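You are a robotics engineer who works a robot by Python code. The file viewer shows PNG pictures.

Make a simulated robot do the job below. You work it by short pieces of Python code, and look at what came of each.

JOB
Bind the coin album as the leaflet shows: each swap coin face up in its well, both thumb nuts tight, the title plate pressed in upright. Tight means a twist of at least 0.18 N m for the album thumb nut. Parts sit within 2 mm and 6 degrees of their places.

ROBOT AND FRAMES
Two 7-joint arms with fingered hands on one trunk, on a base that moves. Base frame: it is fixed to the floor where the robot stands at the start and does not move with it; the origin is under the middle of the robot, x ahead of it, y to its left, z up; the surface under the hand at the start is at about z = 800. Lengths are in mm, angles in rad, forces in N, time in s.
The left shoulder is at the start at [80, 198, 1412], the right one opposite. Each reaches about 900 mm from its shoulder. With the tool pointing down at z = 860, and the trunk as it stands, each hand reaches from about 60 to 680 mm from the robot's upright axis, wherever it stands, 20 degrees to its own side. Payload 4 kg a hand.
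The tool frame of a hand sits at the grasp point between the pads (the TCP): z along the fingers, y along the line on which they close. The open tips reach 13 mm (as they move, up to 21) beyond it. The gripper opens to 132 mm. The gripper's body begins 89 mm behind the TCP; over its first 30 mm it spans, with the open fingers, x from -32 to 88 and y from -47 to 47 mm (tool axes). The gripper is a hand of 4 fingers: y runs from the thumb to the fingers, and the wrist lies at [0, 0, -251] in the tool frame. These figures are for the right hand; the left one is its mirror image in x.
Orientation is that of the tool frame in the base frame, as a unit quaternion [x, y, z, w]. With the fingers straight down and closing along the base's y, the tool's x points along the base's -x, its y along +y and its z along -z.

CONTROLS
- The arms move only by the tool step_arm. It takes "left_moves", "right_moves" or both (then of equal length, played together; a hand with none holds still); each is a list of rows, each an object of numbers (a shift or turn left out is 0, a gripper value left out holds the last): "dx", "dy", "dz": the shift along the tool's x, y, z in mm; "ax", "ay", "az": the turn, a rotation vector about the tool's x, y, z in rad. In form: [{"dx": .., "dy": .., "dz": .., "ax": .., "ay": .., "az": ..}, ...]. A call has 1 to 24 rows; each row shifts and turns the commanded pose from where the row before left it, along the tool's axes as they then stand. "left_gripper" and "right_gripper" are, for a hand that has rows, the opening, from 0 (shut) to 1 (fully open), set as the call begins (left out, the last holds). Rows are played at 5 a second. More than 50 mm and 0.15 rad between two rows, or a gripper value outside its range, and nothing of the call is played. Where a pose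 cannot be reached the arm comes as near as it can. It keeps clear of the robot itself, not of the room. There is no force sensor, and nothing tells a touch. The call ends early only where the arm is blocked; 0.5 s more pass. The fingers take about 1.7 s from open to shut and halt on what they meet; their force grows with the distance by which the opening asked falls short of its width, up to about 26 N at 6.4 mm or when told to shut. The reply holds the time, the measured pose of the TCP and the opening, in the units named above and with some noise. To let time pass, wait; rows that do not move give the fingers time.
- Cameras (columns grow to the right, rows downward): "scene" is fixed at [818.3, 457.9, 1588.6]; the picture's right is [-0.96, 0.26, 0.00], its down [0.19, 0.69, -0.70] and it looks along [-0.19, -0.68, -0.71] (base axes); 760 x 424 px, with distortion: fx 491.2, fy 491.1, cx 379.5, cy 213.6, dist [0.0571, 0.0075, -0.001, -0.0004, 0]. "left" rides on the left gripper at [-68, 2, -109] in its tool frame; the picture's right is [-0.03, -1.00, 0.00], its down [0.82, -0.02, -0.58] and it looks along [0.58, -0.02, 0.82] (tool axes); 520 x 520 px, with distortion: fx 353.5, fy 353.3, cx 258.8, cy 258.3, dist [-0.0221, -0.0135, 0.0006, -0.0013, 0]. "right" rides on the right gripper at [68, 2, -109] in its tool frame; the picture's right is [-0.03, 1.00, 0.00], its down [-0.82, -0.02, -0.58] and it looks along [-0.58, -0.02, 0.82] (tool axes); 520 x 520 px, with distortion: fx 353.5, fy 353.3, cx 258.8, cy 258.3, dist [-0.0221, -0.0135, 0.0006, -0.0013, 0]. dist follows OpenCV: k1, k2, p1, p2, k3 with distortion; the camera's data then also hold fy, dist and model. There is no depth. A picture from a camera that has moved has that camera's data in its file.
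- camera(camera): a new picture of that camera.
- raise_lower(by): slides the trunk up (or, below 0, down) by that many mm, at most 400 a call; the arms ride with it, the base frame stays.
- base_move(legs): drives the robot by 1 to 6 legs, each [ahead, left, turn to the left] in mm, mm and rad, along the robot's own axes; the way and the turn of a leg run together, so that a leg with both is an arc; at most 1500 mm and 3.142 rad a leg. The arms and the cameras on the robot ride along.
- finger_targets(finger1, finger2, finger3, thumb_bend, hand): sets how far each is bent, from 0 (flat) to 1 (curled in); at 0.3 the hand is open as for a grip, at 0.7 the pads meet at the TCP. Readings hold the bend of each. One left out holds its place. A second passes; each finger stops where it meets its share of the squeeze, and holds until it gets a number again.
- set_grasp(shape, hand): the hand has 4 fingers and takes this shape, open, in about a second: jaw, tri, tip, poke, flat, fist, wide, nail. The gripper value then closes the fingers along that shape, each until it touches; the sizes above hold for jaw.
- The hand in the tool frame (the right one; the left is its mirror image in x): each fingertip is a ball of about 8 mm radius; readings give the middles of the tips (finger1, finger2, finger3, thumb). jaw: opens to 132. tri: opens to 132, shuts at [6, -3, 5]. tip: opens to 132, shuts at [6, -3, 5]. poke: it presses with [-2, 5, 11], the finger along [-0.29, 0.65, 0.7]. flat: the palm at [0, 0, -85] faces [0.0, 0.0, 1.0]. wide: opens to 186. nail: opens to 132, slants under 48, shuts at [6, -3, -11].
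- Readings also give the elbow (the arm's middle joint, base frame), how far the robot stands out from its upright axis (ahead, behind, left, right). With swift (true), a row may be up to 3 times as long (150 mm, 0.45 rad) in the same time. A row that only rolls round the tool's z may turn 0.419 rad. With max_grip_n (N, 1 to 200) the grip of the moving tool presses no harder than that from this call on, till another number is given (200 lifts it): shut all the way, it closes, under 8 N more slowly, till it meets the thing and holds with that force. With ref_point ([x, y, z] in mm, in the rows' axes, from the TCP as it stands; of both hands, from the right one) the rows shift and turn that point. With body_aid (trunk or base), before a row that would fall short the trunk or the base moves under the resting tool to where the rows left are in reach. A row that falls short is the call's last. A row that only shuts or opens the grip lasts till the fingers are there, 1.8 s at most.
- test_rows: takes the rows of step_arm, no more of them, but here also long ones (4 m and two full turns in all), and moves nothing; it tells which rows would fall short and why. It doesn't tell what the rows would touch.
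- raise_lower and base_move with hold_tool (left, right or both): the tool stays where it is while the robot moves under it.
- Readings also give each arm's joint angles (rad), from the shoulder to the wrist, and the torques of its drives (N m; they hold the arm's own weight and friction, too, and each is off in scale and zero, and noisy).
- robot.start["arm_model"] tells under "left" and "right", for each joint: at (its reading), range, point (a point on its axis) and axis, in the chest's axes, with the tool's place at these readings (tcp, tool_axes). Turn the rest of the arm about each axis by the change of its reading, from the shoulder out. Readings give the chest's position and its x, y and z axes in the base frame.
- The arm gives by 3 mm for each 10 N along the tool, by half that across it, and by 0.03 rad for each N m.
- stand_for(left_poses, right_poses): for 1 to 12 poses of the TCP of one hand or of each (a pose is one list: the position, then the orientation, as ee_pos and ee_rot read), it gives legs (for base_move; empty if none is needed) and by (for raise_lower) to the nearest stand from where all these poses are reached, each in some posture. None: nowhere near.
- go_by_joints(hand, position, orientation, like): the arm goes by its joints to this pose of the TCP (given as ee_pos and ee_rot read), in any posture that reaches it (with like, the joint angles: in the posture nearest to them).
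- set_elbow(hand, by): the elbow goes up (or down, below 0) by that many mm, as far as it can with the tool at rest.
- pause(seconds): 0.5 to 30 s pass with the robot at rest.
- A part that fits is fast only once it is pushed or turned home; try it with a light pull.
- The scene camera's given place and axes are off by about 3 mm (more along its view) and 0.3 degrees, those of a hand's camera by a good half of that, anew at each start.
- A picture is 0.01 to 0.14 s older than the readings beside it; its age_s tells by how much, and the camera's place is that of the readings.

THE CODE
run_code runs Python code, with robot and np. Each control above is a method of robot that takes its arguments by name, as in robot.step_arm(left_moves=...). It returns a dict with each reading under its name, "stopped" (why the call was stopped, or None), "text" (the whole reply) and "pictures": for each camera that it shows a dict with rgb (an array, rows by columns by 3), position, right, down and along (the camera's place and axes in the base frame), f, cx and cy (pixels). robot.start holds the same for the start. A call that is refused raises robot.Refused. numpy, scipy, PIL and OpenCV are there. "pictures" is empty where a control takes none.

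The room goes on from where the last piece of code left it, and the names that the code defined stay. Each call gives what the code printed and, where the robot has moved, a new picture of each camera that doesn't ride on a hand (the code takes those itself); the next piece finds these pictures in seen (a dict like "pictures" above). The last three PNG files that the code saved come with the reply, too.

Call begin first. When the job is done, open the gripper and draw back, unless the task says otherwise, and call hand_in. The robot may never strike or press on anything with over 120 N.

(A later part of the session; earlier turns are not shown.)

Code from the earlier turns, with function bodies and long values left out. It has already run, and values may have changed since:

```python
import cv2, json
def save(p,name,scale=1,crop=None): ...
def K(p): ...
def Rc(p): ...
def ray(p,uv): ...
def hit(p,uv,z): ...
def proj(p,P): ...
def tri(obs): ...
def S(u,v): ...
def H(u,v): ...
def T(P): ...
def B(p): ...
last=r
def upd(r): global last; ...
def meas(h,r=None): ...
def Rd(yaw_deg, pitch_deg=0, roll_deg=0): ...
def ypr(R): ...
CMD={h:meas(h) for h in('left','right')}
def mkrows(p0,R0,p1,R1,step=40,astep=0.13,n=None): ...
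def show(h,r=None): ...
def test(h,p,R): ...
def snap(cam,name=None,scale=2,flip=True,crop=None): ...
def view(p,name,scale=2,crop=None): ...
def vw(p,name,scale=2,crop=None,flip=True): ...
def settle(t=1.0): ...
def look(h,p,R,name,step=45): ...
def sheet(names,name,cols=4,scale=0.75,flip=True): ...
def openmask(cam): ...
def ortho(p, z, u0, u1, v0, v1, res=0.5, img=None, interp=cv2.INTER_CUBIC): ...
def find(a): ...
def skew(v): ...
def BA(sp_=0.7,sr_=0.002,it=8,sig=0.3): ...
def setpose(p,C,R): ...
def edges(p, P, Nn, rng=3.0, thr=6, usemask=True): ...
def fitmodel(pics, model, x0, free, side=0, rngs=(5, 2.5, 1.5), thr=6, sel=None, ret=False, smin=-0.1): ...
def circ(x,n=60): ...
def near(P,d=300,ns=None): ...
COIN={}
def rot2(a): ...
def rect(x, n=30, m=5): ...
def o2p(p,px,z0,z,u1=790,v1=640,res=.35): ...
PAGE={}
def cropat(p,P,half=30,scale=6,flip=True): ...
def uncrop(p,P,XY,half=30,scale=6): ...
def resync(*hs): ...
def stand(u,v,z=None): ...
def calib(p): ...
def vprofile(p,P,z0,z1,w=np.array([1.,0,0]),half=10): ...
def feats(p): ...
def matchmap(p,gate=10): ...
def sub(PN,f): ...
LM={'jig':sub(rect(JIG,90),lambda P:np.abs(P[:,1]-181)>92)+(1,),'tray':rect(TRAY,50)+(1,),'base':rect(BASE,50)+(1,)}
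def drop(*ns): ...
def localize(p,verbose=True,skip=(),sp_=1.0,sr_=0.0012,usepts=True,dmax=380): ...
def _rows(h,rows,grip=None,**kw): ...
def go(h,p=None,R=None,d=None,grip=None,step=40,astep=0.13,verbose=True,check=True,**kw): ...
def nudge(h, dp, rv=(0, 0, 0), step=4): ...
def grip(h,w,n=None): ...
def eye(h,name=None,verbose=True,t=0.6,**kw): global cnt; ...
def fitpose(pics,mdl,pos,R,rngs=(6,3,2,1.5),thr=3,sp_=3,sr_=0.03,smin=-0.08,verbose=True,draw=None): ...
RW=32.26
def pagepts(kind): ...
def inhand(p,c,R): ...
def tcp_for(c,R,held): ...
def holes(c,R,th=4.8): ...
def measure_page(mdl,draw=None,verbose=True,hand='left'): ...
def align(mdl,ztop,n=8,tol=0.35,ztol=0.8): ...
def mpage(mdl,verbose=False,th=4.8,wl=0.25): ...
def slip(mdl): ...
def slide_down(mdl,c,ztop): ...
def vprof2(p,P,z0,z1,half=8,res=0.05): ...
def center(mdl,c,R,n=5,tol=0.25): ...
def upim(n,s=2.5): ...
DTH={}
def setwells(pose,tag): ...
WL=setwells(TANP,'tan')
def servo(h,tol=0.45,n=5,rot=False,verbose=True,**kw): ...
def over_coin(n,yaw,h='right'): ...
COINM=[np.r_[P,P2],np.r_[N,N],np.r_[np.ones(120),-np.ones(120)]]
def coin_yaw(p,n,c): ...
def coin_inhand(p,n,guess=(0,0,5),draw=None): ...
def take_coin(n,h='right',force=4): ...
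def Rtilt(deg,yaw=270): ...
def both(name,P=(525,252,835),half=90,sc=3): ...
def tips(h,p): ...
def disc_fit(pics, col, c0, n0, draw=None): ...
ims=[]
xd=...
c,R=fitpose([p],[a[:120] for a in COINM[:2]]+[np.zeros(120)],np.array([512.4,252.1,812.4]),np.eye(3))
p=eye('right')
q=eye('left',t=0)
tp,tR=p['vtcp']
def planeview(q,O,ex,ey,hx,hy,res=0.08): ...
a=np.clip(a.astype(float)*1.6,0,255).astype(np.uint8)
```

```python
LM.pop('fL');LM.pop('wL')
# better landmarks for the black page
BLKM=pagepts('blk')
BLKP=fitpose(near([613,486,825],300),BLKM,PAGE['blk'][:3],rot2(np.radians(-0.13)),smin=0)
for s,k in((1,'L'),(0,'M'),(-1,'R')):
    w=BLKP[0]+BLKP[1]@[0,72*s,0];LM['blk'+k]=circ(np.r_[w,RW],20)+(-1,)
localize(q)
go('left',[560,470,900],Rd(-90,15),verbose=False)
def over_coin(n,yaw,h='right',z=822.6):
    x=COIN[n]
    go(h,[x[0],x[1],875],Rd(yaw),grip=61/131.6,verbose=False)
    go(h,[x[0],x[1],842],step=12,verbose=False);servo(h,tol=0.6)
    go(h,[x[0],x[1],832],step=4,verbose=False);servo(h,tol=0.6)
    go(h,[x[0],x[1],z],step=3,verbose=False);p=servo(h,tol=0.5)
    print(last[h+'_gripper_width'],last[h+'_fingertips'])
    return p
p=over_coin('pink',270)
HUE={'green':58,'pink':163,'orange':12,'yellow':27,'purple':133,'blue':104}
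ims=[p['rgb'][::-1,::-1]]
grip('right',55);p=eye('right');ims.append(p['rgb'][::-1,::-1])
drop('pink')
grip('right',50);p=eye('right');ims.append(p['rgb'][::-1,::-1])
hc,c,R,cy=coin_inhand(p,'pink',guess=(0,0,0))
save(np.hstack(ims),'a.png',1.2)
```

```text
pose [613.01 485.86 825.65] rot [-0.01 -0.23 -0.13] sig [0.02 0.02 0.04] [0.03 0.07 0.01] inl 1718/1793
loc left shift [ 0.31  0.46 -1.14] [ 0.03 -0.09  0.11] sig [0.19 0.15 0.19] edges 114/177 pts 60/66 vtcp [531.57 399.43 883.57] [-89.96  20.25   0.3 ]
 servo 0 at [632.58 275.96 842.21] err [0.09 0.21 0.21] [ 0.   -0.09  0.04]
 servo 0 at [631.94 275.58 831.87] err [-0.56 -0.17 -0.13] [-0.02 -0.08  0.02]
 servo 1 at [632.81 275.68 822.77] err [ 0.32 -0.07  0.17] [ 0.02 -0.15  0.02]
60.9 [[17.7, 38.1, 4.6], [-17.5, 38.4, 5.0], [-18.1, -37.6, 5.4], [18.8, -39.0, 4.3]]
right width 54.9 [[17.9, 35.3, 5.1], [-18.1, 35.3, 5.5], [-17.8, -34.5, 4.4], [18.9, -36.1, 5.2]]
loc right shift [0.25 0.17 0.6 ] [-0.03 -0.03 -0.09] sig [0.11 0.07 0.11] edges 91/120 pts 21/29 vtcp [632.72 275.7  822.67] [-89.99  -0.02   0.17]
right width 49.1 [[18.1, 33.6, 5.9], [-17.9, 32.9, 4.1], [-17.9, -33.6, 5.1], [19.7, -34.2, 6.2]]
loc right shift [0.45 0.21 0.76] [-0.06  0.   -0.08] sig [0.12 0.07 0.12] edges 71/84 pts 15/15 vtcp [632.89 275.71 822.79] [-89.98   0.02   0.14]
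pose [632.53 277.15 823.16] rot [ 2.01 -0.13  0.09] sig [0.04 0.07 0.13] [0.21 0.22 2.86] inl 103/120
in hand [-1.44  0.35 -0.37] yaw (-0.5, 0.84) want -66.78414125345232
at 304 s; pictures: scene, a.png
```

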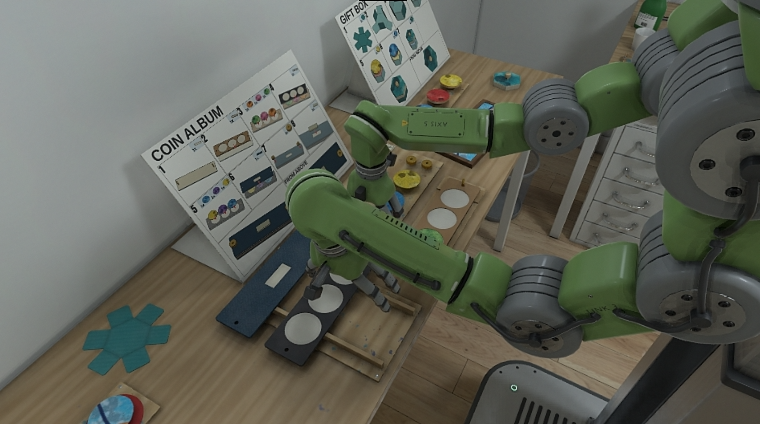

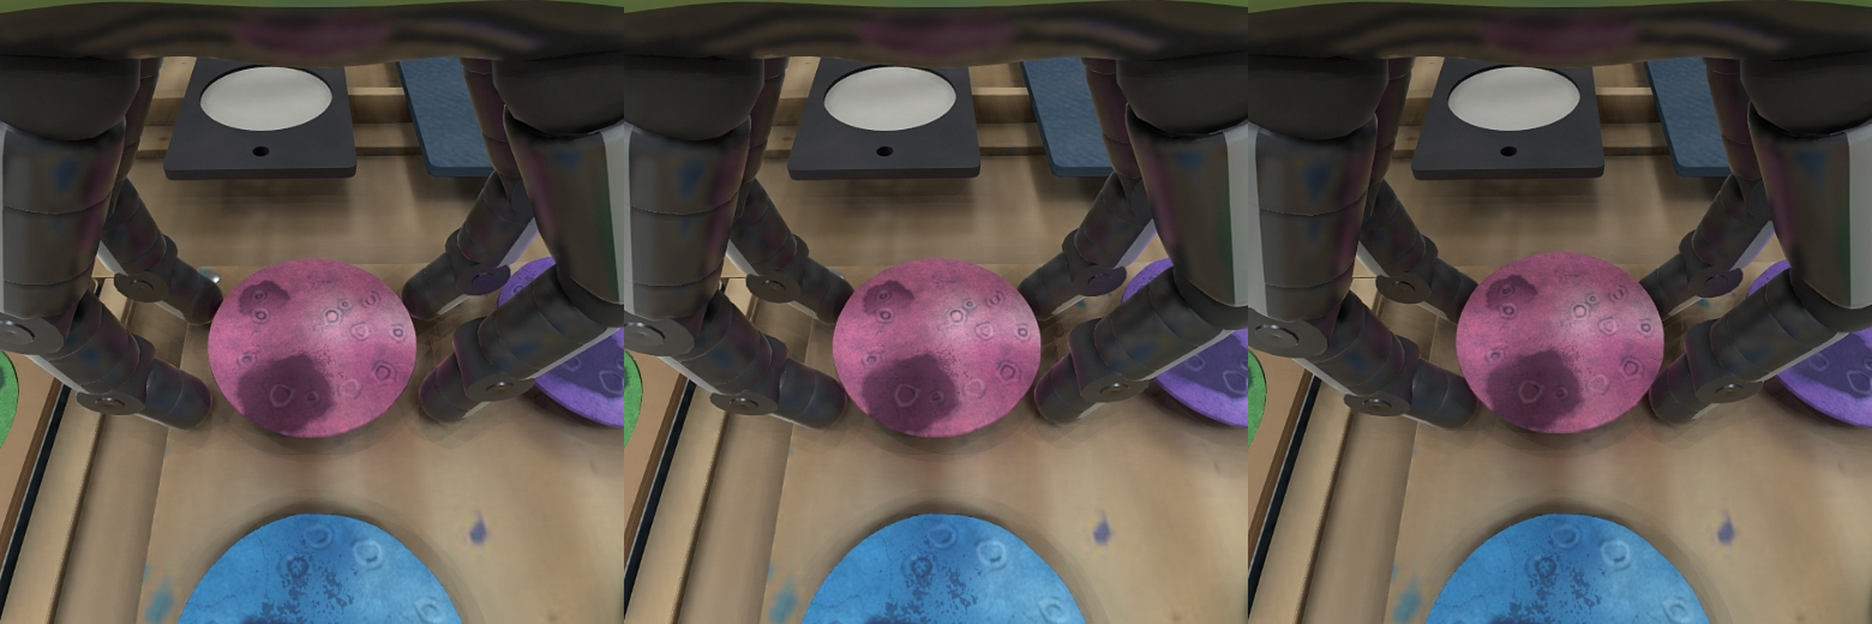

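```python
go('right',d=[0,0,4],step=2,verbose=False);p=eye('right',verbose=False);hc,c,R,cy=coin_inhand(p,'pink',guess=hc)
if abs(hc[2])<2.5:
    go('right',d=[0,0,12],step=3,verbose=False);p=eye('right',verbose=False);hc,c,R,cy=coin_inhand(p,'pink',guess=hc,draw='a.png')
print(last['right_gripper_width'],last['right_fingertips'])
```

```text
pose [632.85 277.17 826.6 ] rot [2.43 0.07 0.09] sig [0.04 0.07 0.12] [0.21 0.22 2.86] inl 105/120
in hand [-1.42  0.3  -0.27] yaw (-0.5, 0.84) want -66.78414125345232
pose [631.91 276.95 838.32] rot [2.59 0.03 0.09] sig [0.05 0.07 0.13] [0.21 0.24 2.86] inl 99/120
in hand [-1.48  0.31 -0.16] yaw (-0.5, 0.85) want -66.78414125345232
49.1 [[18.1, 33.6, 5.9], [-17.9, 32.9, 4.1], [-17.9, -33.6, 5.1], [19.7, -34.2, 6.2]]
at 307 s; pictures: scene, a.png
```

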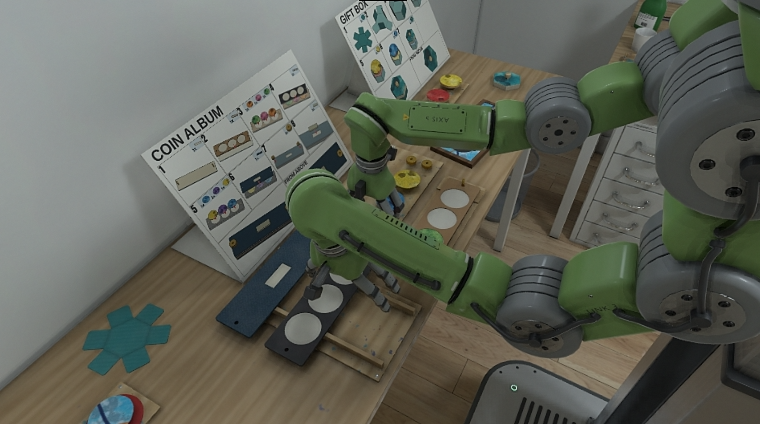

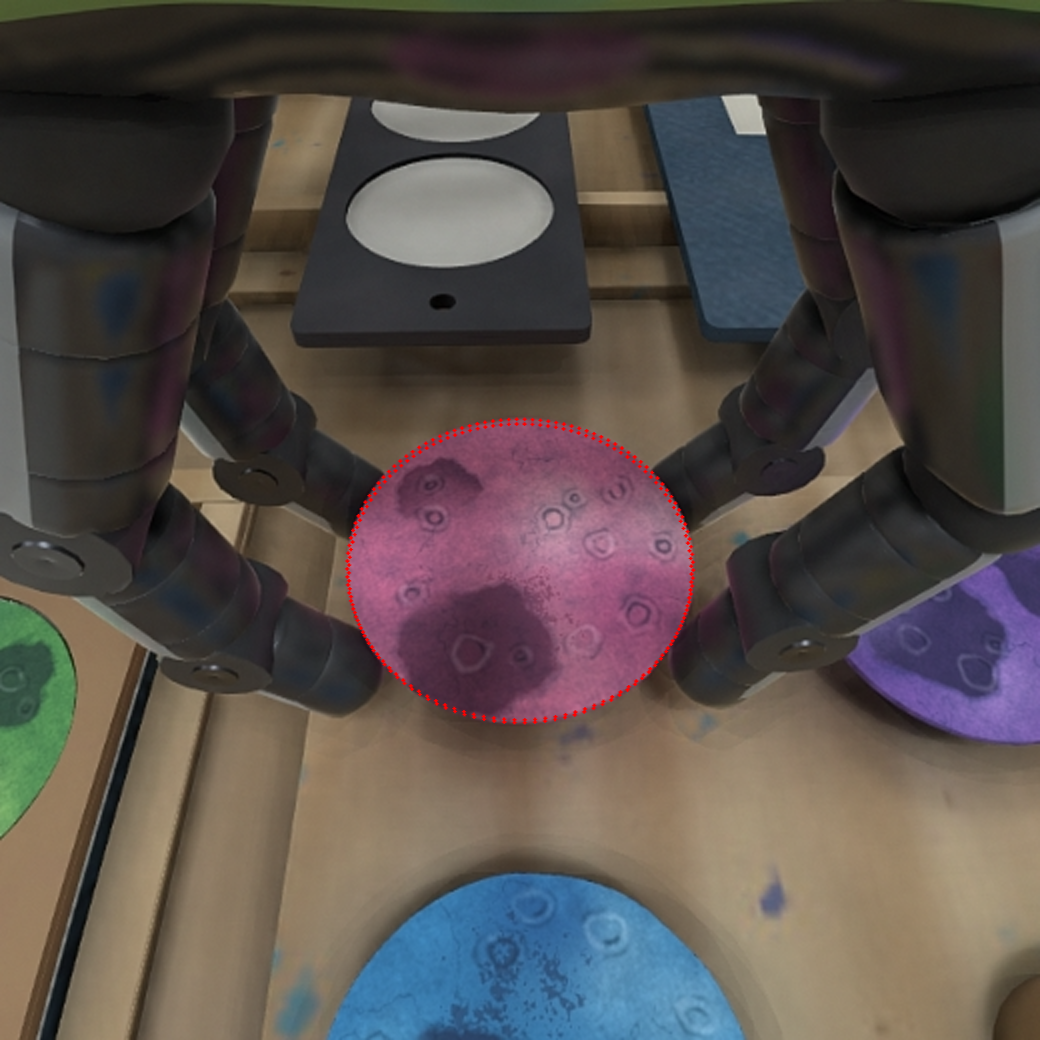

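```python
def carry_coin(n,k,hc,cy,yaw0,h='right'):
    yaw=yaw0+DTH[n]-cy;R=Rd(yaw);w=WL[k]-R@np.r_[0.5*hc[:2],0]
    go(h,[CMD[h][0][0],CMD[h][0][1],855],step=5,verbose=False)
    ym=(yaw0+yaw)/2;mid=(CMD[h][0]+np.r_[w[:2],855])/2
    go(h,mid,Rd(ym),step=8,astep=0.08,verbose=False)
    go(h,np.r_[w[:2],855],R,step=8,astep=0.08,verbose=False)
    p=servo(h,tol=0.8,skip=('w'+k,'f'+k));hc,c,Rr,cy=coin_inhand(p,n,guess=hc)
    w=WL[k]-R@np.r_[0.5*hc[:2],0]
    go(h,np.r_[w[:2],WL[k][2]+22],step=4,verbose=False);servo(h,tol=0.6,skip=('w'+k,'f'+k))
    LM.pop('w'+k,None);LM.pop('f'+k,None)
    go(h,np.r_[w[:2],WL[k][2]+16.5],step=2,verbose=False);p=servo(h,tol=0.4)
    return (p,)+coin_inhand(p,n,guess=hc)
def release_coin(n,k,h='right'):
    ims=[];xd=np.r_[CMD[h][0],0,0]
    for w in(53.2,56.5,61):
        _rows(h,[dict(dx=0)],w/131.6);p=eye(h,verbose=False,t=0.8);ims.append(cropat(p,WL[k]+[0,0,6],110,2.5))
        xd=disc_fit([p],HUE[n],xd[:3],xd[3:])
    save(np.hstack(ims),'a.png');print('well',WL[k])
    return p
p,hc,c,R,cy=carry_coin('pink','M',hc,cy,270)
p=release_coin('pink','M')
```

```text
servo 0 at [511.1  180.   854.46] err [-0.24  0.09 -0.54] [ 0.13 -0.14  0.39]
pose [512.18 180.82 854.71] rot [ 0.97 -2.28  0.05] sig [0.07 0.05 0.14] [0.22 0.23 2.86] inl 100/119
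in hand [-1.32  0.31 -0.25] yaw (-66.5, 0.84) want -66.78414125345232
 servo 0 at [511.87 179.43 834.44] err [ 0.46 -0.51 -0.17] [ 0.15 -0.08  0.37]
 servo 1 at [511.66 180.01 829.28] err [0.25 0.08 0.16] [ 0.15 -0.08  0.35]
pose [512.78 180.8  829.61] rot [ 1.16 -2.35 -0.02] sig [0.06 0.05 0.12] [0.22 0.22 2.86] inl 106/117
in hand [-1.35  0.26 -0.33] yaw (-66.5, 0.84) want -66.78414125345232
disc [511.55 180.61 812.82] tilt 179.9 low [518.84 211.25 812.76] high [504.25 149.97 812.88] res 0.15
disc [511.68 180.67 812.51] tilt 179.8 low [484.02 165.59 812.38] high [539.34 195.74 812.63] res 0.12
disc [511.67 180.64 812.48] tilt 179.8 low [481.71 170.93 812.36] high [541.64 190.35 812.61] res 0.13
well [511.95 180.34 812.62]
at 323 s; pictures: scene, a.png
```

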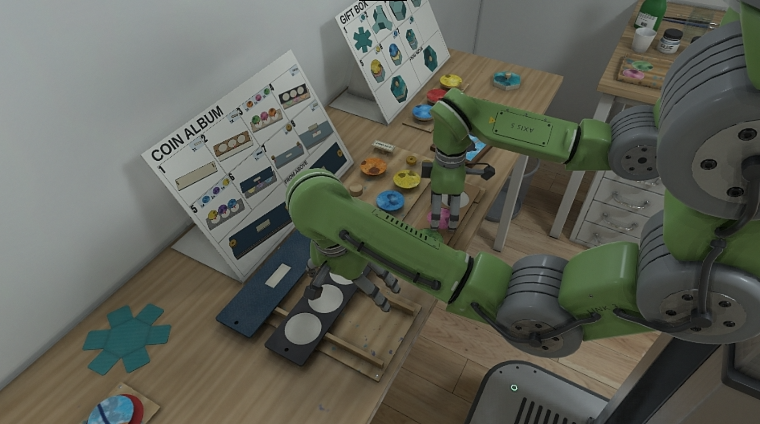

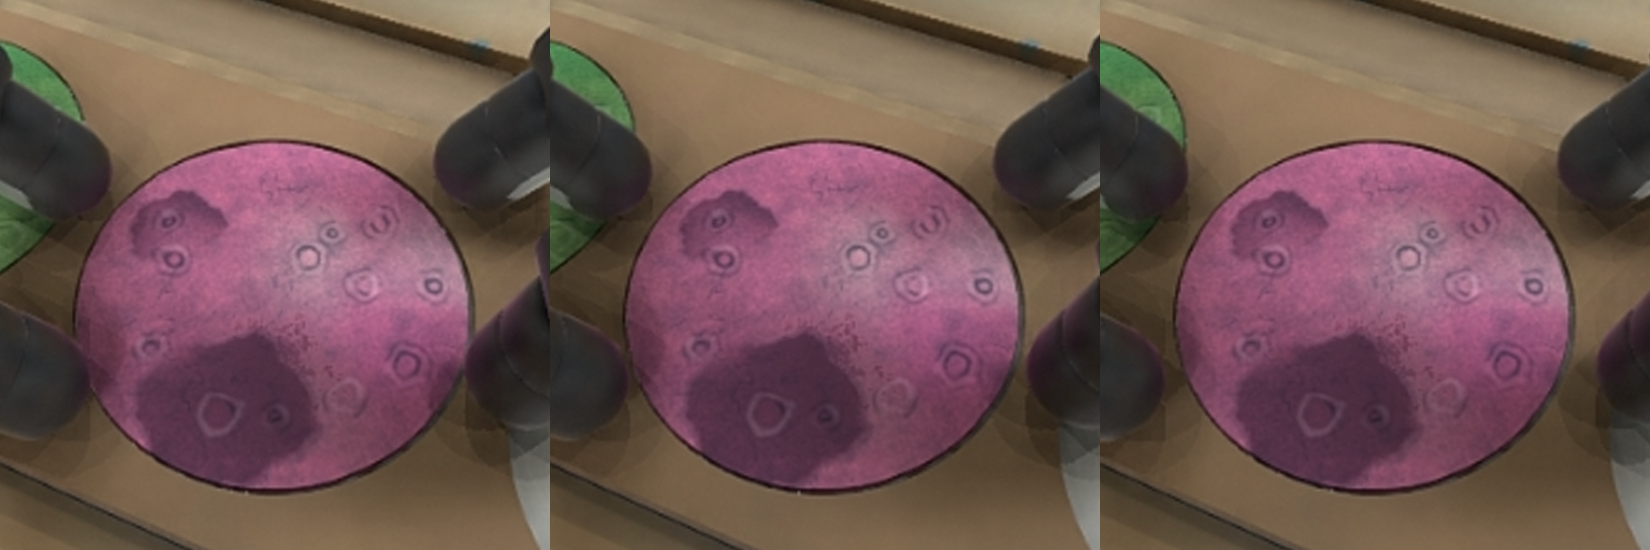

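```python
print(coin_yaw(p,'pink',np.array([511.67,180.64,812.4])))
def cradle(n,h='right',w=49.3):
    _rows(h,[dict(dx=0)],55/131.6);settle(0.5);drop(n)
    grip(h,w);p=eye(h,verbose=False)
    hc,c,R,cy=coin_inhand(p,n,guess=(0,0,0))
    assert abs(hc[2])<3 and np.abs(hc[:2]).max()<3
    go(h,d=[0,0,4],step=2,verbose=False);p=eye(h,verbose=False);hc,c,R,cy=coin_inhand(p,n,guess=hc)
    assert abs(hc[2])<3
    go(h,d=[0,0,12],step=3,verbose=False);p=eye(h,verbose=False);hc,c,R,cy=coin_inhand(p,n,guess=hc,draw='b.png')
    return hc,cy
go('right',d=[0,0,50],step=12,verbose=False)
p=over_coin('orange',226)
vw(p,'a.png',1.5)
```

```text
(-64.75, 0.89)
 servo 4 at [723.6  109.82 841.92] err [ 0.53  0.41 -0.08] [-0.11  0.14 -0.  ]
 servo 1 at [723.1  109.7  832.08] err [0.03 0.29 0.08] [-0.08  0.06  0.  ]
 servo 2 at [723.19 109.11 823.02] err [ 0.11 -0.31  0.42] [-0.08  0.12  0.02]
60.7 [[18.0, 38.1, 6.2], [-18.2, 37.5, 5.2], [-18.3, -37.4, 5.2], [19.3, -39.1, 5.7]]
at 339 s; pictures: scene, a.png
```

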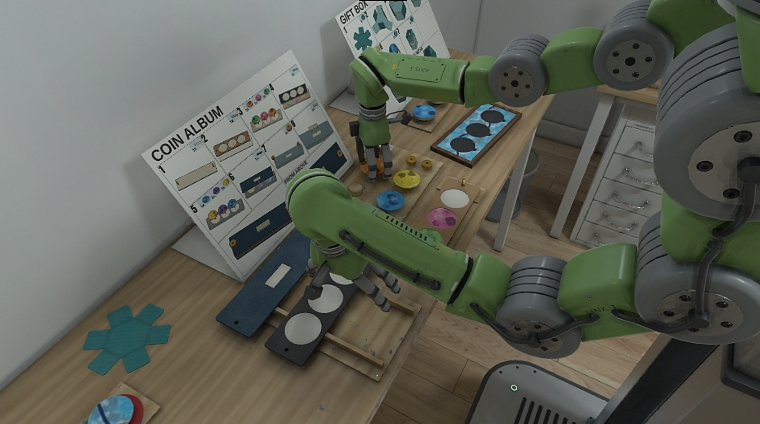

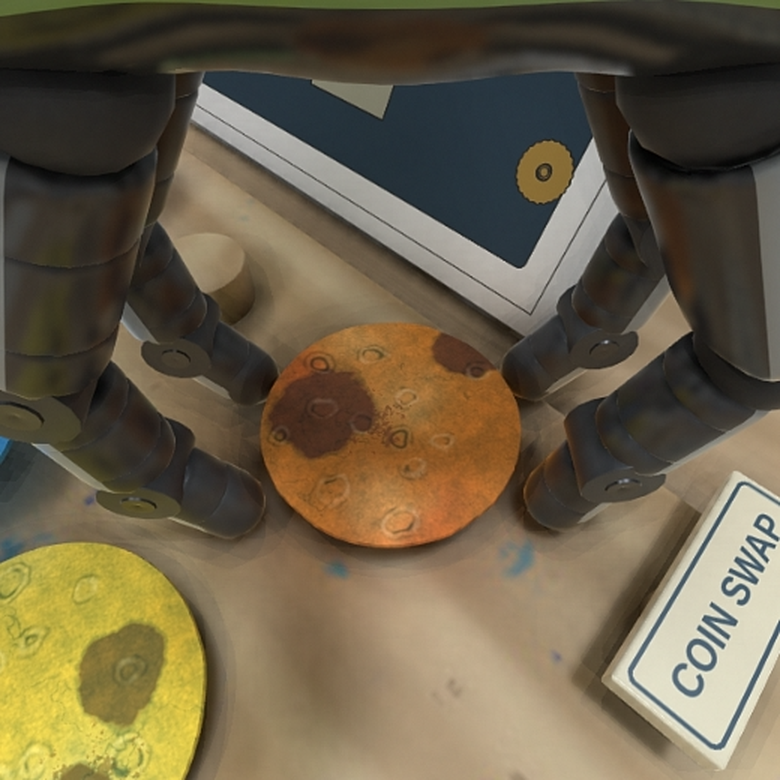

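```python
hc,cy=cradle('orange')
print(test('right',[511.6,108.3,855],Rd(92)).split('\n')[0])
p,hc,c,R,cy=carry_coin('orange','R',hc,cy,226)
vw(p,'a.png',1.5)
```

```text
right width 49.1 [[18.1, 32.3, 4.9], [-17.6, 32.6, 6.1], [-18.1, -31.9, 5.8], [18.4, -32.9, 5.0]]
pose [721.82 110.31 823.56] rot [ 2.37  4.28 -0.02] sig [0.06 0.06 0.13] [0.23 0.21 2.86] inl 99/119
in hand [ 0.1   1.78 -0.66] yaw (0.25, 0.93) want -135.76103454201964
pose [722.39 111.05 826.48] rot [3.09 4.95 0.05] sig [0.06 0.06 0.14] [0.25 0.22 2.86] inl 103/120
in hand [ 0.02  1.74 -0.02] yaw (0.0, 0.93) want -135.76103454201964
pose [722.1  110.71 838.86] rot [ 2.92  4.82 -0.06] sig [0.07 0.06 0.14] [0.25 0.21 2.86] inl 100/118
in hand [ 0.11  1.85 -0.12] yaw (0.0, 0.93) want -135.76103454201964
every row is in reach
 servo 1 at [510.85 107.95 854.58] err [ 0.2  -0.34 -0.42] [-0.13 -0.01 -0.05]
pose [512.68 108.13 854.71] rot [-0.08 -5.12 -0.02] sig [0.05 0.07 0.14] [0.24 0.21 2.86] inl 99/118
in hand [ 0.18  1.83 -0.13] yaw (-136.75, 0.93) want -135.76103454201964
 servo 1 at [510.68 108.   834.71] err [ 0.01 -0.25  0.1 ] [-0.07  0.02 -0.09]
 servo 1 at [510.56 108.5  829.22] err [-0.11  0.25  0.1 ] [-0.08 -0.04 -0.12]
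pose [512.32 108.63 829.33] rot [-0.08 -5.27 -0.05] sig [0.05 0.07 0.14] [0.25 0.21 2.86] inl 103/120
in hand [ 0.12  1.77 -0.1 ] yaw (-137.0, 0.94) want -135.76103454201964
at 362 s; pictures: scene, b.png, a.png
```

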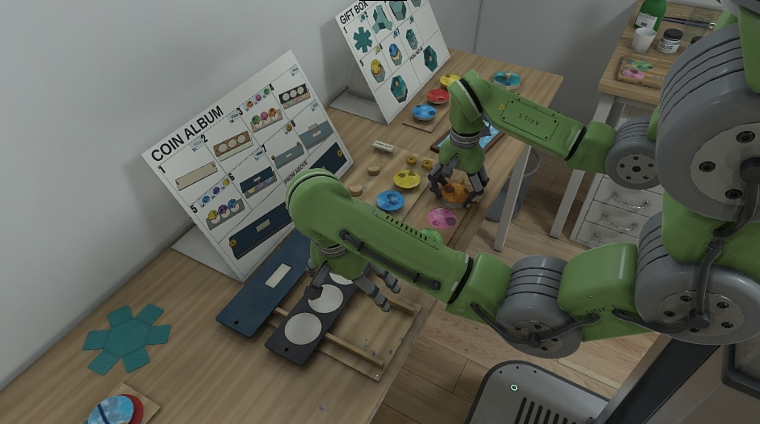

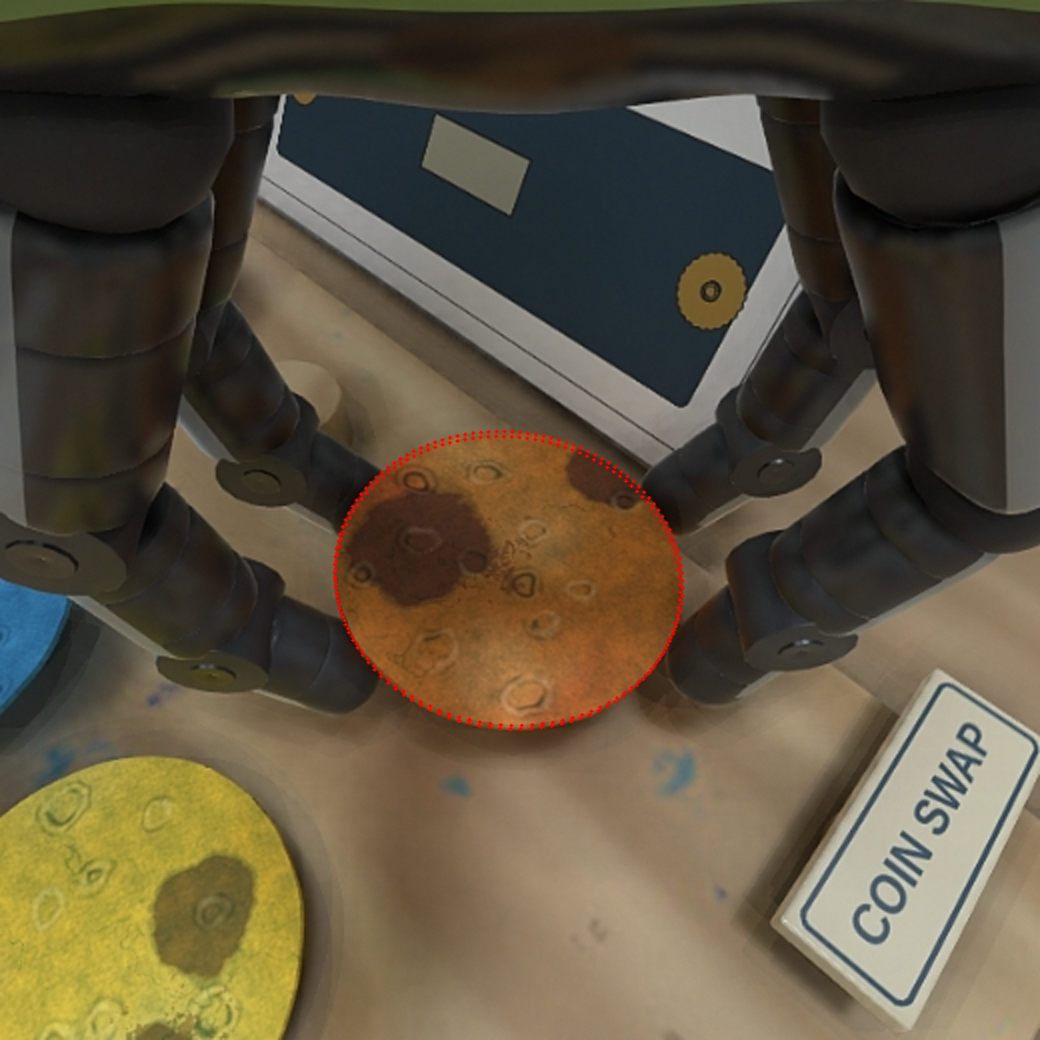

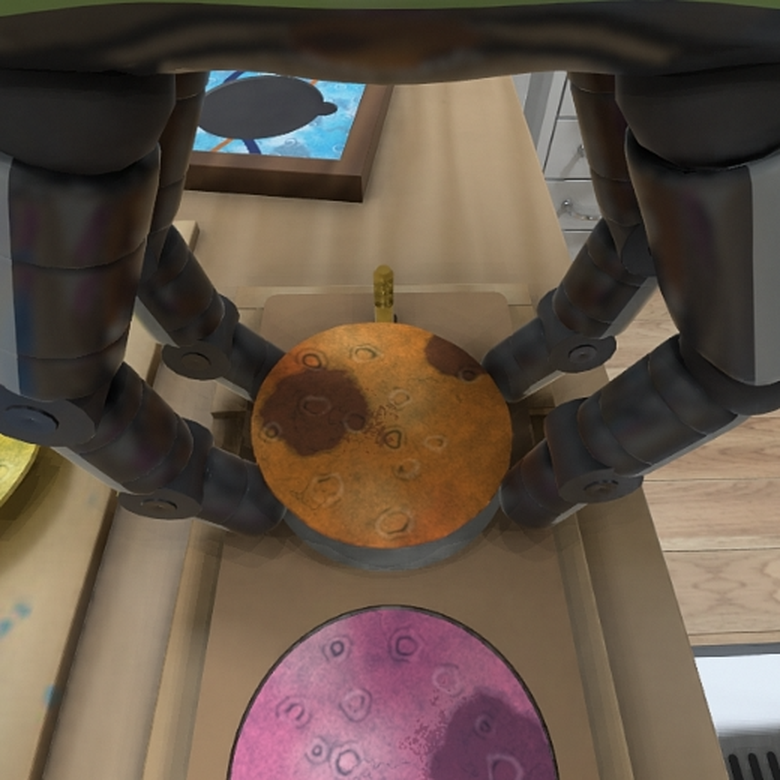

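```python
p=release_coin('orange','R')
go('right',d=[0,0,60],step=12,verbose=False)
go('right',[520,181,920],Rd(180,15),grip=1)
p1=eye('right')
def check_coins(p,ns):
    for n,k in zip(ns,'LMR'):
        x=disc_fit([p],HUE[n],WL[k],[0.01,0.01]);c=hit(p,proj(p,x[:3]),WL[k][2]-0.2);print(n,'offset',c-WL[k],'yaw',coin_yaw(p,n,c),'want',round(DTH[n],1))
check_coins(p1,('green','pink','orange'))
save(ortho(p1,812.6,455,570,30,330,0.2),'b.png')
```

```text
disc [498.67 175.64 909.55] tilt 114.4 low [485.74 177.16 880.87] high [511.6  174.13 938.24] res 0.0
disc [498.62 175.61 909.55] tilt 114.6 low [485.59 176.88 880.9 ] high [511.65 174.34 938.2 ] res 0.0
disc [498.63 175.61 909.55] tilt 114.7 low [485.5  176.6  880.93] high [511.76 174.63 938.16] res 0.0
well [511.58 108.34 812.62]
right pos [519.42 181.34 919.6 ] ypr [-179.85   15.27   -0.05] err [-0.58  0.34 -0.4 ] [0.05 0.27 0.14] w 131.3 stopped None
loc right shift [ 0.22 -0.41  0.38] [-0.01  0.01  0.03] sig [0.13 0.17 0.1 ] edges 151/248 pts 190/196 vtcp [520.25 181.45 918.65] [179.85  15.31  -0.04]
disc [511.77 252.16 811.81] tilt 1.5 low [501.65 222.35 810.97] high [521.9  281.98 812.65] res 0.13
green offset [-0.64 -0.36 -0.2 ] yaw (-8.0, 0.98) want -0.2
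disc [511.39 180.75 812.3 ] tilt 2.2 low [509.34 212.16 811.09] high [513.44 149.34 813.51] res 0.17
pink offset [-0.58  0.41 -0.2 ] yaw (-64.0, 0.89) want -66.8
disc [ 469.52  182.08 1013.04] tilt 69.4 low [459.38 186.55 983.55] high [ 479.66  177.62 1042.53] res 0.0
orange offset [-127.61   66.51   -0.2 ] yaw (-134.25, 0.41) want -135.8
at 371 s; pictures: scene, a.png, b.png
```

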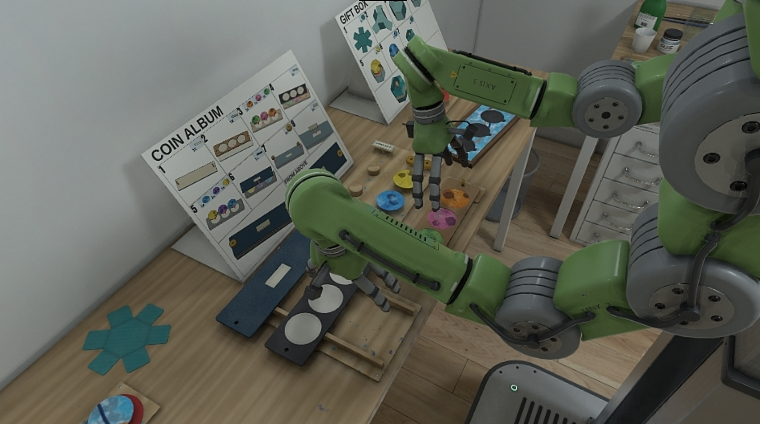

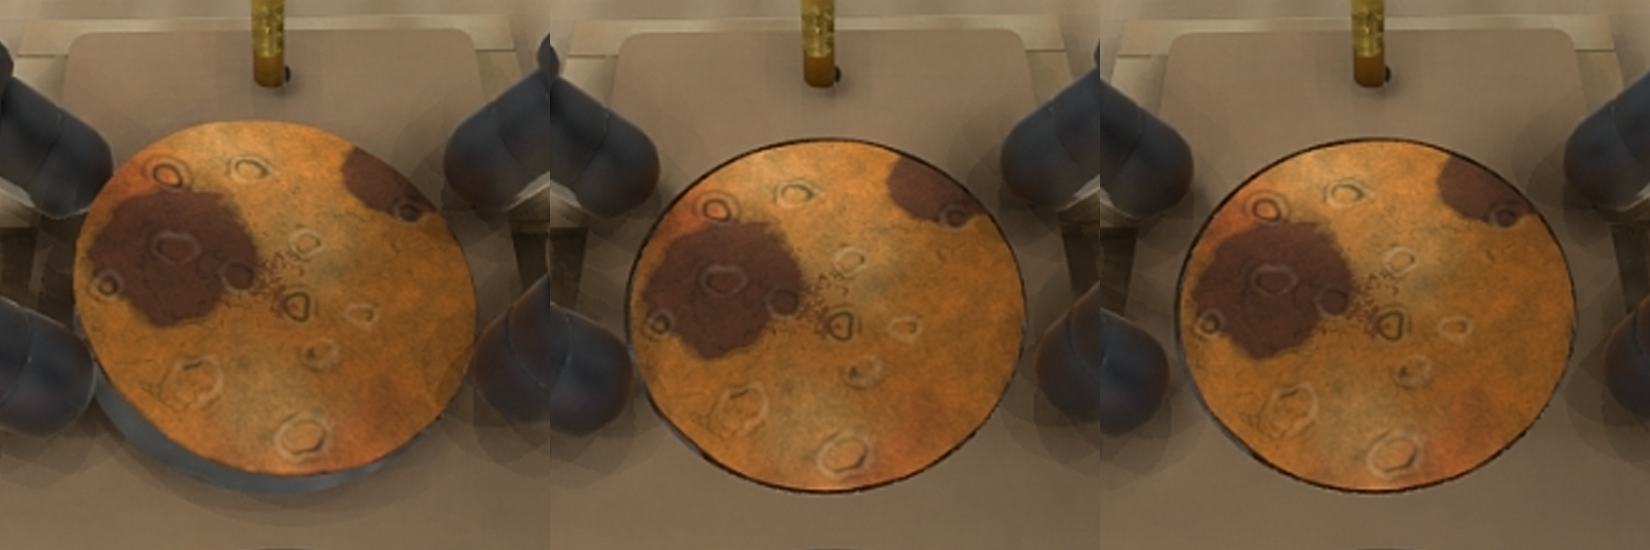

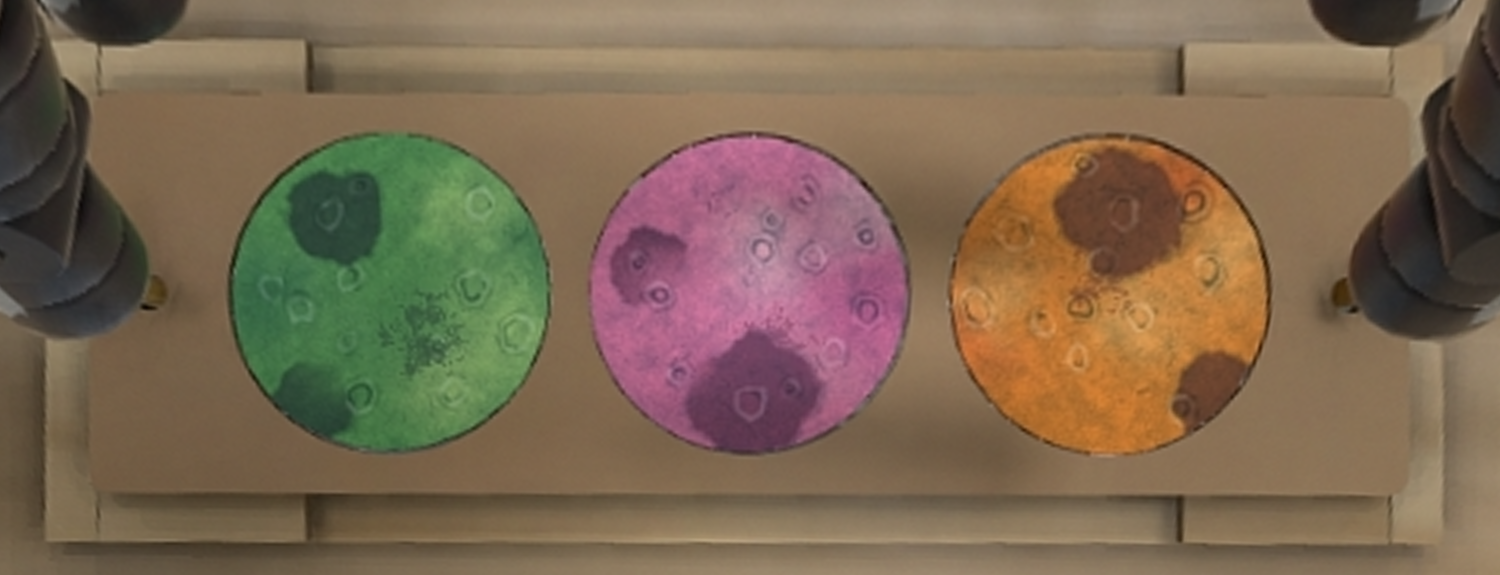

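```python
print('orange',coin_yaw(p1,'orange',WL['R']+[-0.5,-0.3,-0.2]))
def twist(n,k,deg,h='right',press=1.5):
    w=WL[k]
    go(h,np.r_[w[:2],860],Rd(270-deg/2),grip=16/131.6,verbose=False)
    go(h,np.r_[w[:2],w[2]+20],step=8,verbose=False);p=servo(h,tol=0.5);print(last[h+'_fingertips'])
    z0=CMD[h][0][2]
    for i in range(7):
        go(h,d=[0,0,-1.2],verbose=False);p=eye(h,verbose=False);lag=p['vtcp'][0][2]-CMD[h][0][2]
        print(' z',p['vtcp'][0][2].round(2),'lag',round(lag,2))
        if lag>press: break
    go(h,R=Rd(270+deg/2),astep=0.03,verbose=False)
    go(h,d=[0,0,10],step=3,verbose=False)
    go(h,d=[0,0,30],step=15,grip=0.7,verbose=False)
    p=eye(h,t=1.0);print(coin_yaw(p,n,w-[0,0,0.2]),'want',DTH[n]);return p
p=twist('green','L',8.5)
vw(p,'a.png',1.5)
```

```text
orange (-134.25, 0.94)
 servo 5 at [512.39 252.52 832.85] err [0.06 0.18 0.24] [0.17 0.1  0.07]
[[17.4, 15.4, 4.3], [-17.9, 15.7, 5.0], [-17.9, -16.2, 4.4], [18.9, -16.0, 4.4]]
 z 831.73 lag 0.31
 z 829.83 lag -0.39
 z 828.53 lag -0.49
 z 827.67 lag -0.14
 z 828.03 lag 1.42
 z 827.93 lag 2.52
loc right shift [ 0.41 -0.4   0.81] [ 0.03  0.02 -0.02] sig [0.21 0.18 0.16] edges 73/94 pts 4/5 vtcp [510.88 251.91 865.53] [-85.69   0.17  -0.25]
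(-7.5, 0.96) want -0.21926814157753904
at 392 s; pictures: scene, a.png
```

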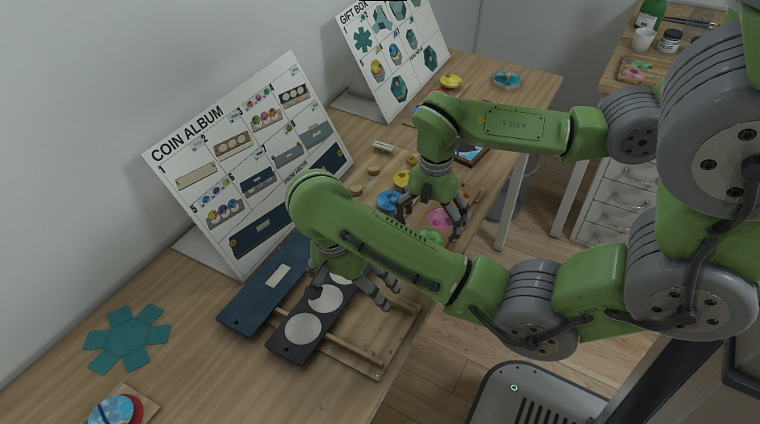

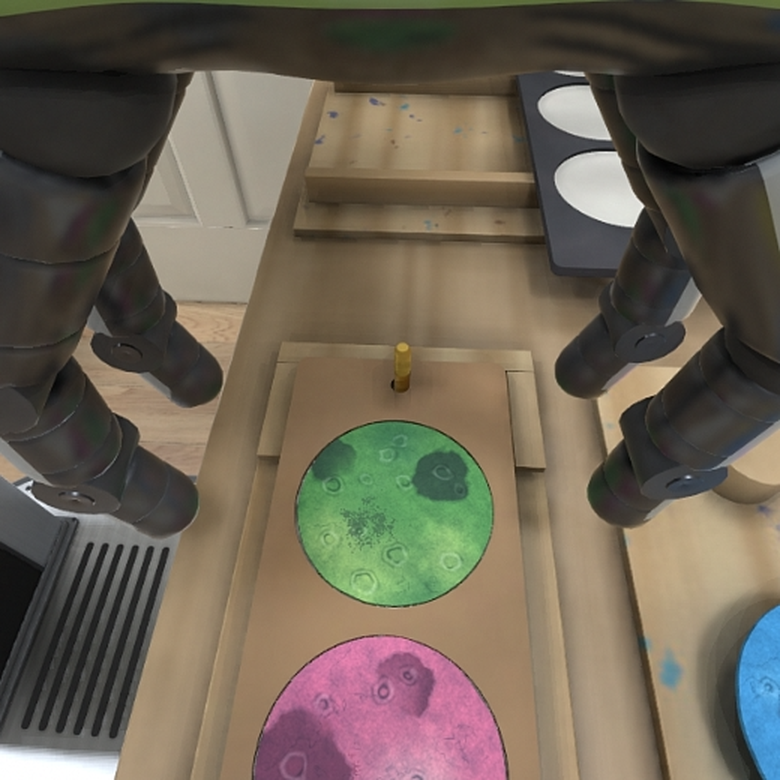

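```python
go('right',[600,252,900],Rd(270),grip=1,verbose=False)
r=upd(robot.set_grasp(shape='wide',hand='right'));settle(0.6)
ft=np.array(last['right_fingertips']);print(ft,last['right_bend'])
ref=ft[:2].mean(0)
def pose_ref(P,R,ref): return np.array(P,float)-R@ref,R
R0_=Rtilt(12,266)
tp,_=pose_ref([511.8,252.1,835],R0_,ref);print(tp,(ft@R0_.T+tp))
go('right',tp,R0_,step=15)
q=eye('left');p=eye('right',t=0)
save(cropat(q,[520,252,835],90,5),'a.png')
```

```text
[[  18.3  100.2  -12.9]
 [ -18.2  100.9  -12.5]
 [ -18.   -99.6  -11.1]
 [  18.6 -100.2  -13.8]] [0.04, 0.03, 0.04, 0.0]
[612.56 245.14 843.43] [[510.85 233.87 835.  ]
 [512.75 270.33 835.  ]
 [708.66 256.14 875.21]
 [706.19 219.59 877.44]]
right pos [611.5  246.08 841.8 ] ypr [-94.07  -0.93  12.03] err [-1.06  0.94 -1.63] [ 0.09 -0.07 -0.16] w 183.4 stopped None
loc left shift [0.51 0.53 0.27] [-0.02 -0.08  0.06] sig [0.17 0.12 0.19] edges 119/157 pts 17/21 vtcp [561.22 470.47 898.71] [-90.01  15.23   0.13]
loc right shift [-0.08  0.7  -0.31] [-0.01 -0.   -0.02] sig [0.07 0.07 0.1 ] edges 144/177 pts 74/84 vtcp [611.89 245.32 842.64] [-94.05  -0.83  12.01]
at 396 s; pictures: scene, a.png
```

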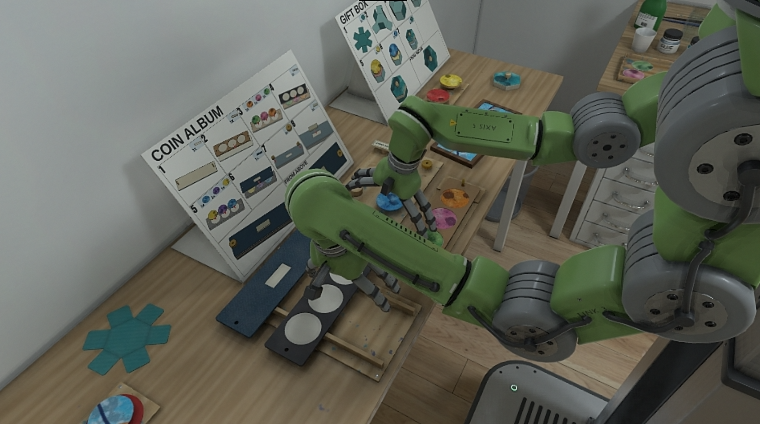

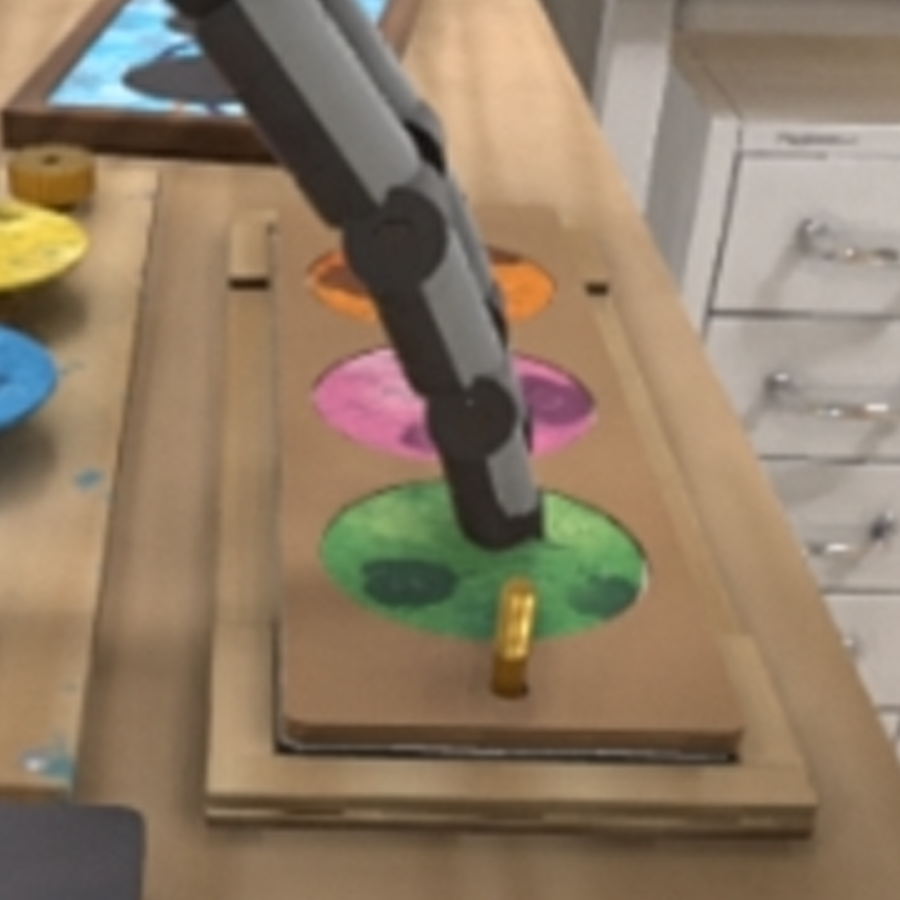

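```python
go('right',d=[0,0,-11],step=3,verbose=False);servo('right',tol=0.6)
for i in range(8):
    go('right',d=[0,0,-1.2],verbose=False);p=eye('right',verbose=False);lag=p['vtcp'][0][2]-CMD['right'][0][2]
    tz=tips('right',p)[:2].mean(0);cz=(CMD['right'][0]+CMD['right'][1]@ref)[2]
    print(' tips',tz,'cmd z',round(cz,2),'lag',round(lag,2))
    if cz<818.2: break
Pm_=CMD['right'][0]+CMD['right'][1]@ref;Rs=CMD['right'][1]
for a in(3,6,9,11):
    go('right',*pose_ref(Pm_,rot2(np.radians(a))@Rs,ref),step=3,verbose=False)
go('right',d=[0,0,25],step=3,verbose=False)
go('right',[520,230,920],Rd(180,15))
r=upd(robot.set_grasp(shape='jaw',hand='right'))
p1=eye('right',t=1.0)
for n,k in zip(('green','pink','orange'),'LMR'): print(n,coin_yaw(p1,n,WL[k]-[0.3,0,0.2]),DTH[n])
save(ortho(p1,812.6,455,570,30,330,0.25),'b.png')
```

```text
servo 2 at [612.58 244.62 832.5 ] err [ 0.03 -0.52  0.07] [-0.04 -0.02 -0.16]
 tips [510.73 252.59 821.8 ] cmd z 822.8 lag -0.38
 tips [509.74 252.89 821.91] cmd z 821.6 lag -0.61
 tips [509.72 252.5  820.14] cmd z 820.4 lag -0.02
 tips [509.31 252.59 819.84] cmd z 819.2 lag 0.42
 tips [510.32 252.34 820.47] cmd z 818.0 lag 1.54
right pos [520.85 230.97 919.9 ] ypr [179.66  15.11   0.08] err [ 0.85  0.97 -0.1 ] [-0.07  0.11 -0.32] w 182.7 stopped None
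loc right shift [ 0.41 -1.12  0.  ] [ 0.   -0.03 -0.04] sig [0.13 0.18 0.11] edges 204/244 pts 180/182 vtcp [522.2  230.39 920.37] [179.8   15.21   0.05]
green (-7.75, 0.9) -0.21926814157753904
pink (-65.0, 0.89) -66.78414125345232
orange (171.75, 0.53) -135.76103454201964
at 417 s; pictures: scene, b.png
```

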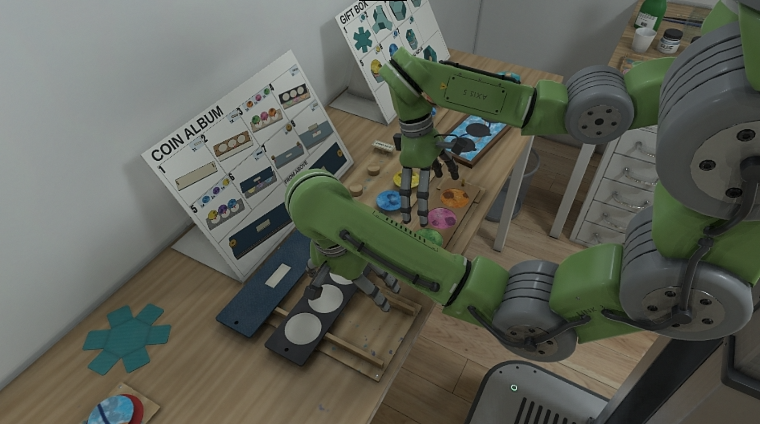

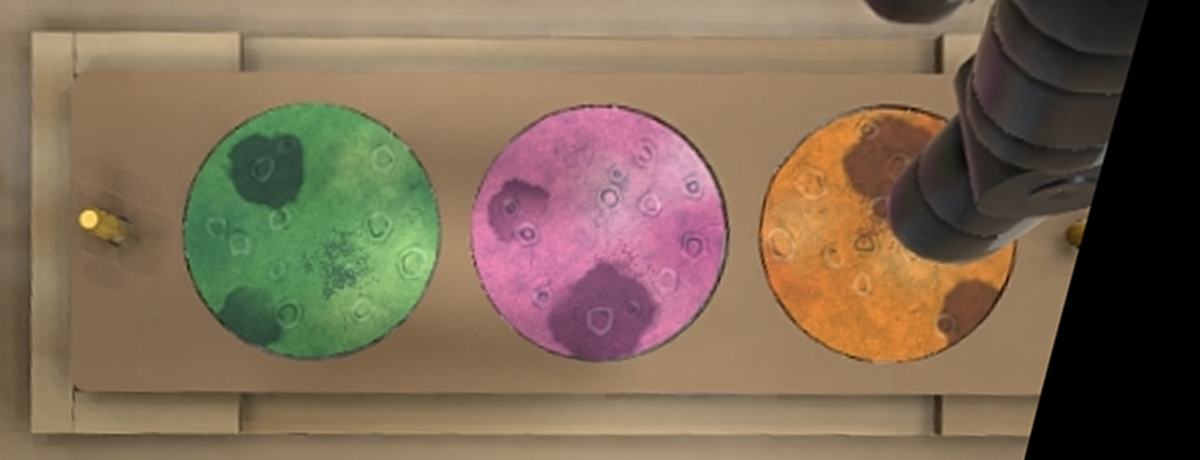

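```python
go('right',[590,252,900],Rd(270),verbose=False)
r=upd(robot.set_grasp(shape='wide',hand='right'));settle(0.6)
ft=np.array(last['right_fingertips']);ref=ft[:2].mean(0)
R0_=Rtilt(12,266);Cc=np.array([512.2,252.1,0]);off=rot2(np.radians(-4))@[-19,0,0]
go('right',*pose_ref(Cc+off+[0,0,835],R0_,ref),step=15,verbose=False)
go('right',d=[0,0,-11],step=3,verbose=False);servo('right',tol=0.6)
go('right',d=[0,0,-6.2],step=1.5,verbose=False);p=eye('right',verbose=False);print(tips('right',p)[:2])
q0=eye('left',t=0,verbose=False);print('before',coin_yaw(q0,'green',WL['L']-[0,0,0.2]))
ps,Rs=CMD['right']
for a in(3,6,9,11):
    Rz=rot2(np.radians(a));go('right',Cc+Rz@(ps-Cc),Rz@Rs,step=3,verbose=False)
    q=eye('left',verbose=False);print(a,coin_yaw(q,'green',WL['L']-[0,0,0.2]))
go('right',d=[0,0,25],step=3,verbose=False)
go('right',[520,200,920],Rd(180,15))
r=upd(robot.set_grasp(shape='jaw',hand='right'))
p1=eye('right',t=1.0)
for n,k in zip(('green','pink','orange'),'LMR'): print(n,coin_yaw(p1,n,WL[k]-[0.3,0,0.2]),DTH[n])
save(ortho(p1,812.6,455,570,30,330,0.25),'b.png')
```

```text
servo 3 at [595.3  245.59 831.95] err [-0.12 -0.52 -0.18] [-0.   -0.05 -0.15]
[[490.08 236.15 819.6 ]
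 [494.09 271.94 820.96]]
before (-9.5, 0.45)
3 (-7.75, 0.47)
6 (-7.0, 0.48)
9 (-6.25, 0.51)
11 (-7.0, 0.54)
right pos [520.53 200.21 918.2 ] ypr [-179.93   14.85    0.04] err [ 0.53  0.21 -1.8 ] [-0.04 -0.15  0.08] w 184.5 stopped None
loc right shift [ 0.43 -0.55  0.58] [-0.01  0.02 -0.06] sig [0.12 0.16 0.1 ] edges 227/279 pts 226/230 vtcp [520.53 200.7  919.14] [179.93  14.82  -0.03]
green (-8.0, 0.96) -0.21926814157753904
pink (-64.5, 0.85) -66.78414125345232
orange (-134.5, 0.99) -135.76103454201964
at 441 s; pictures: scene, b.png
```

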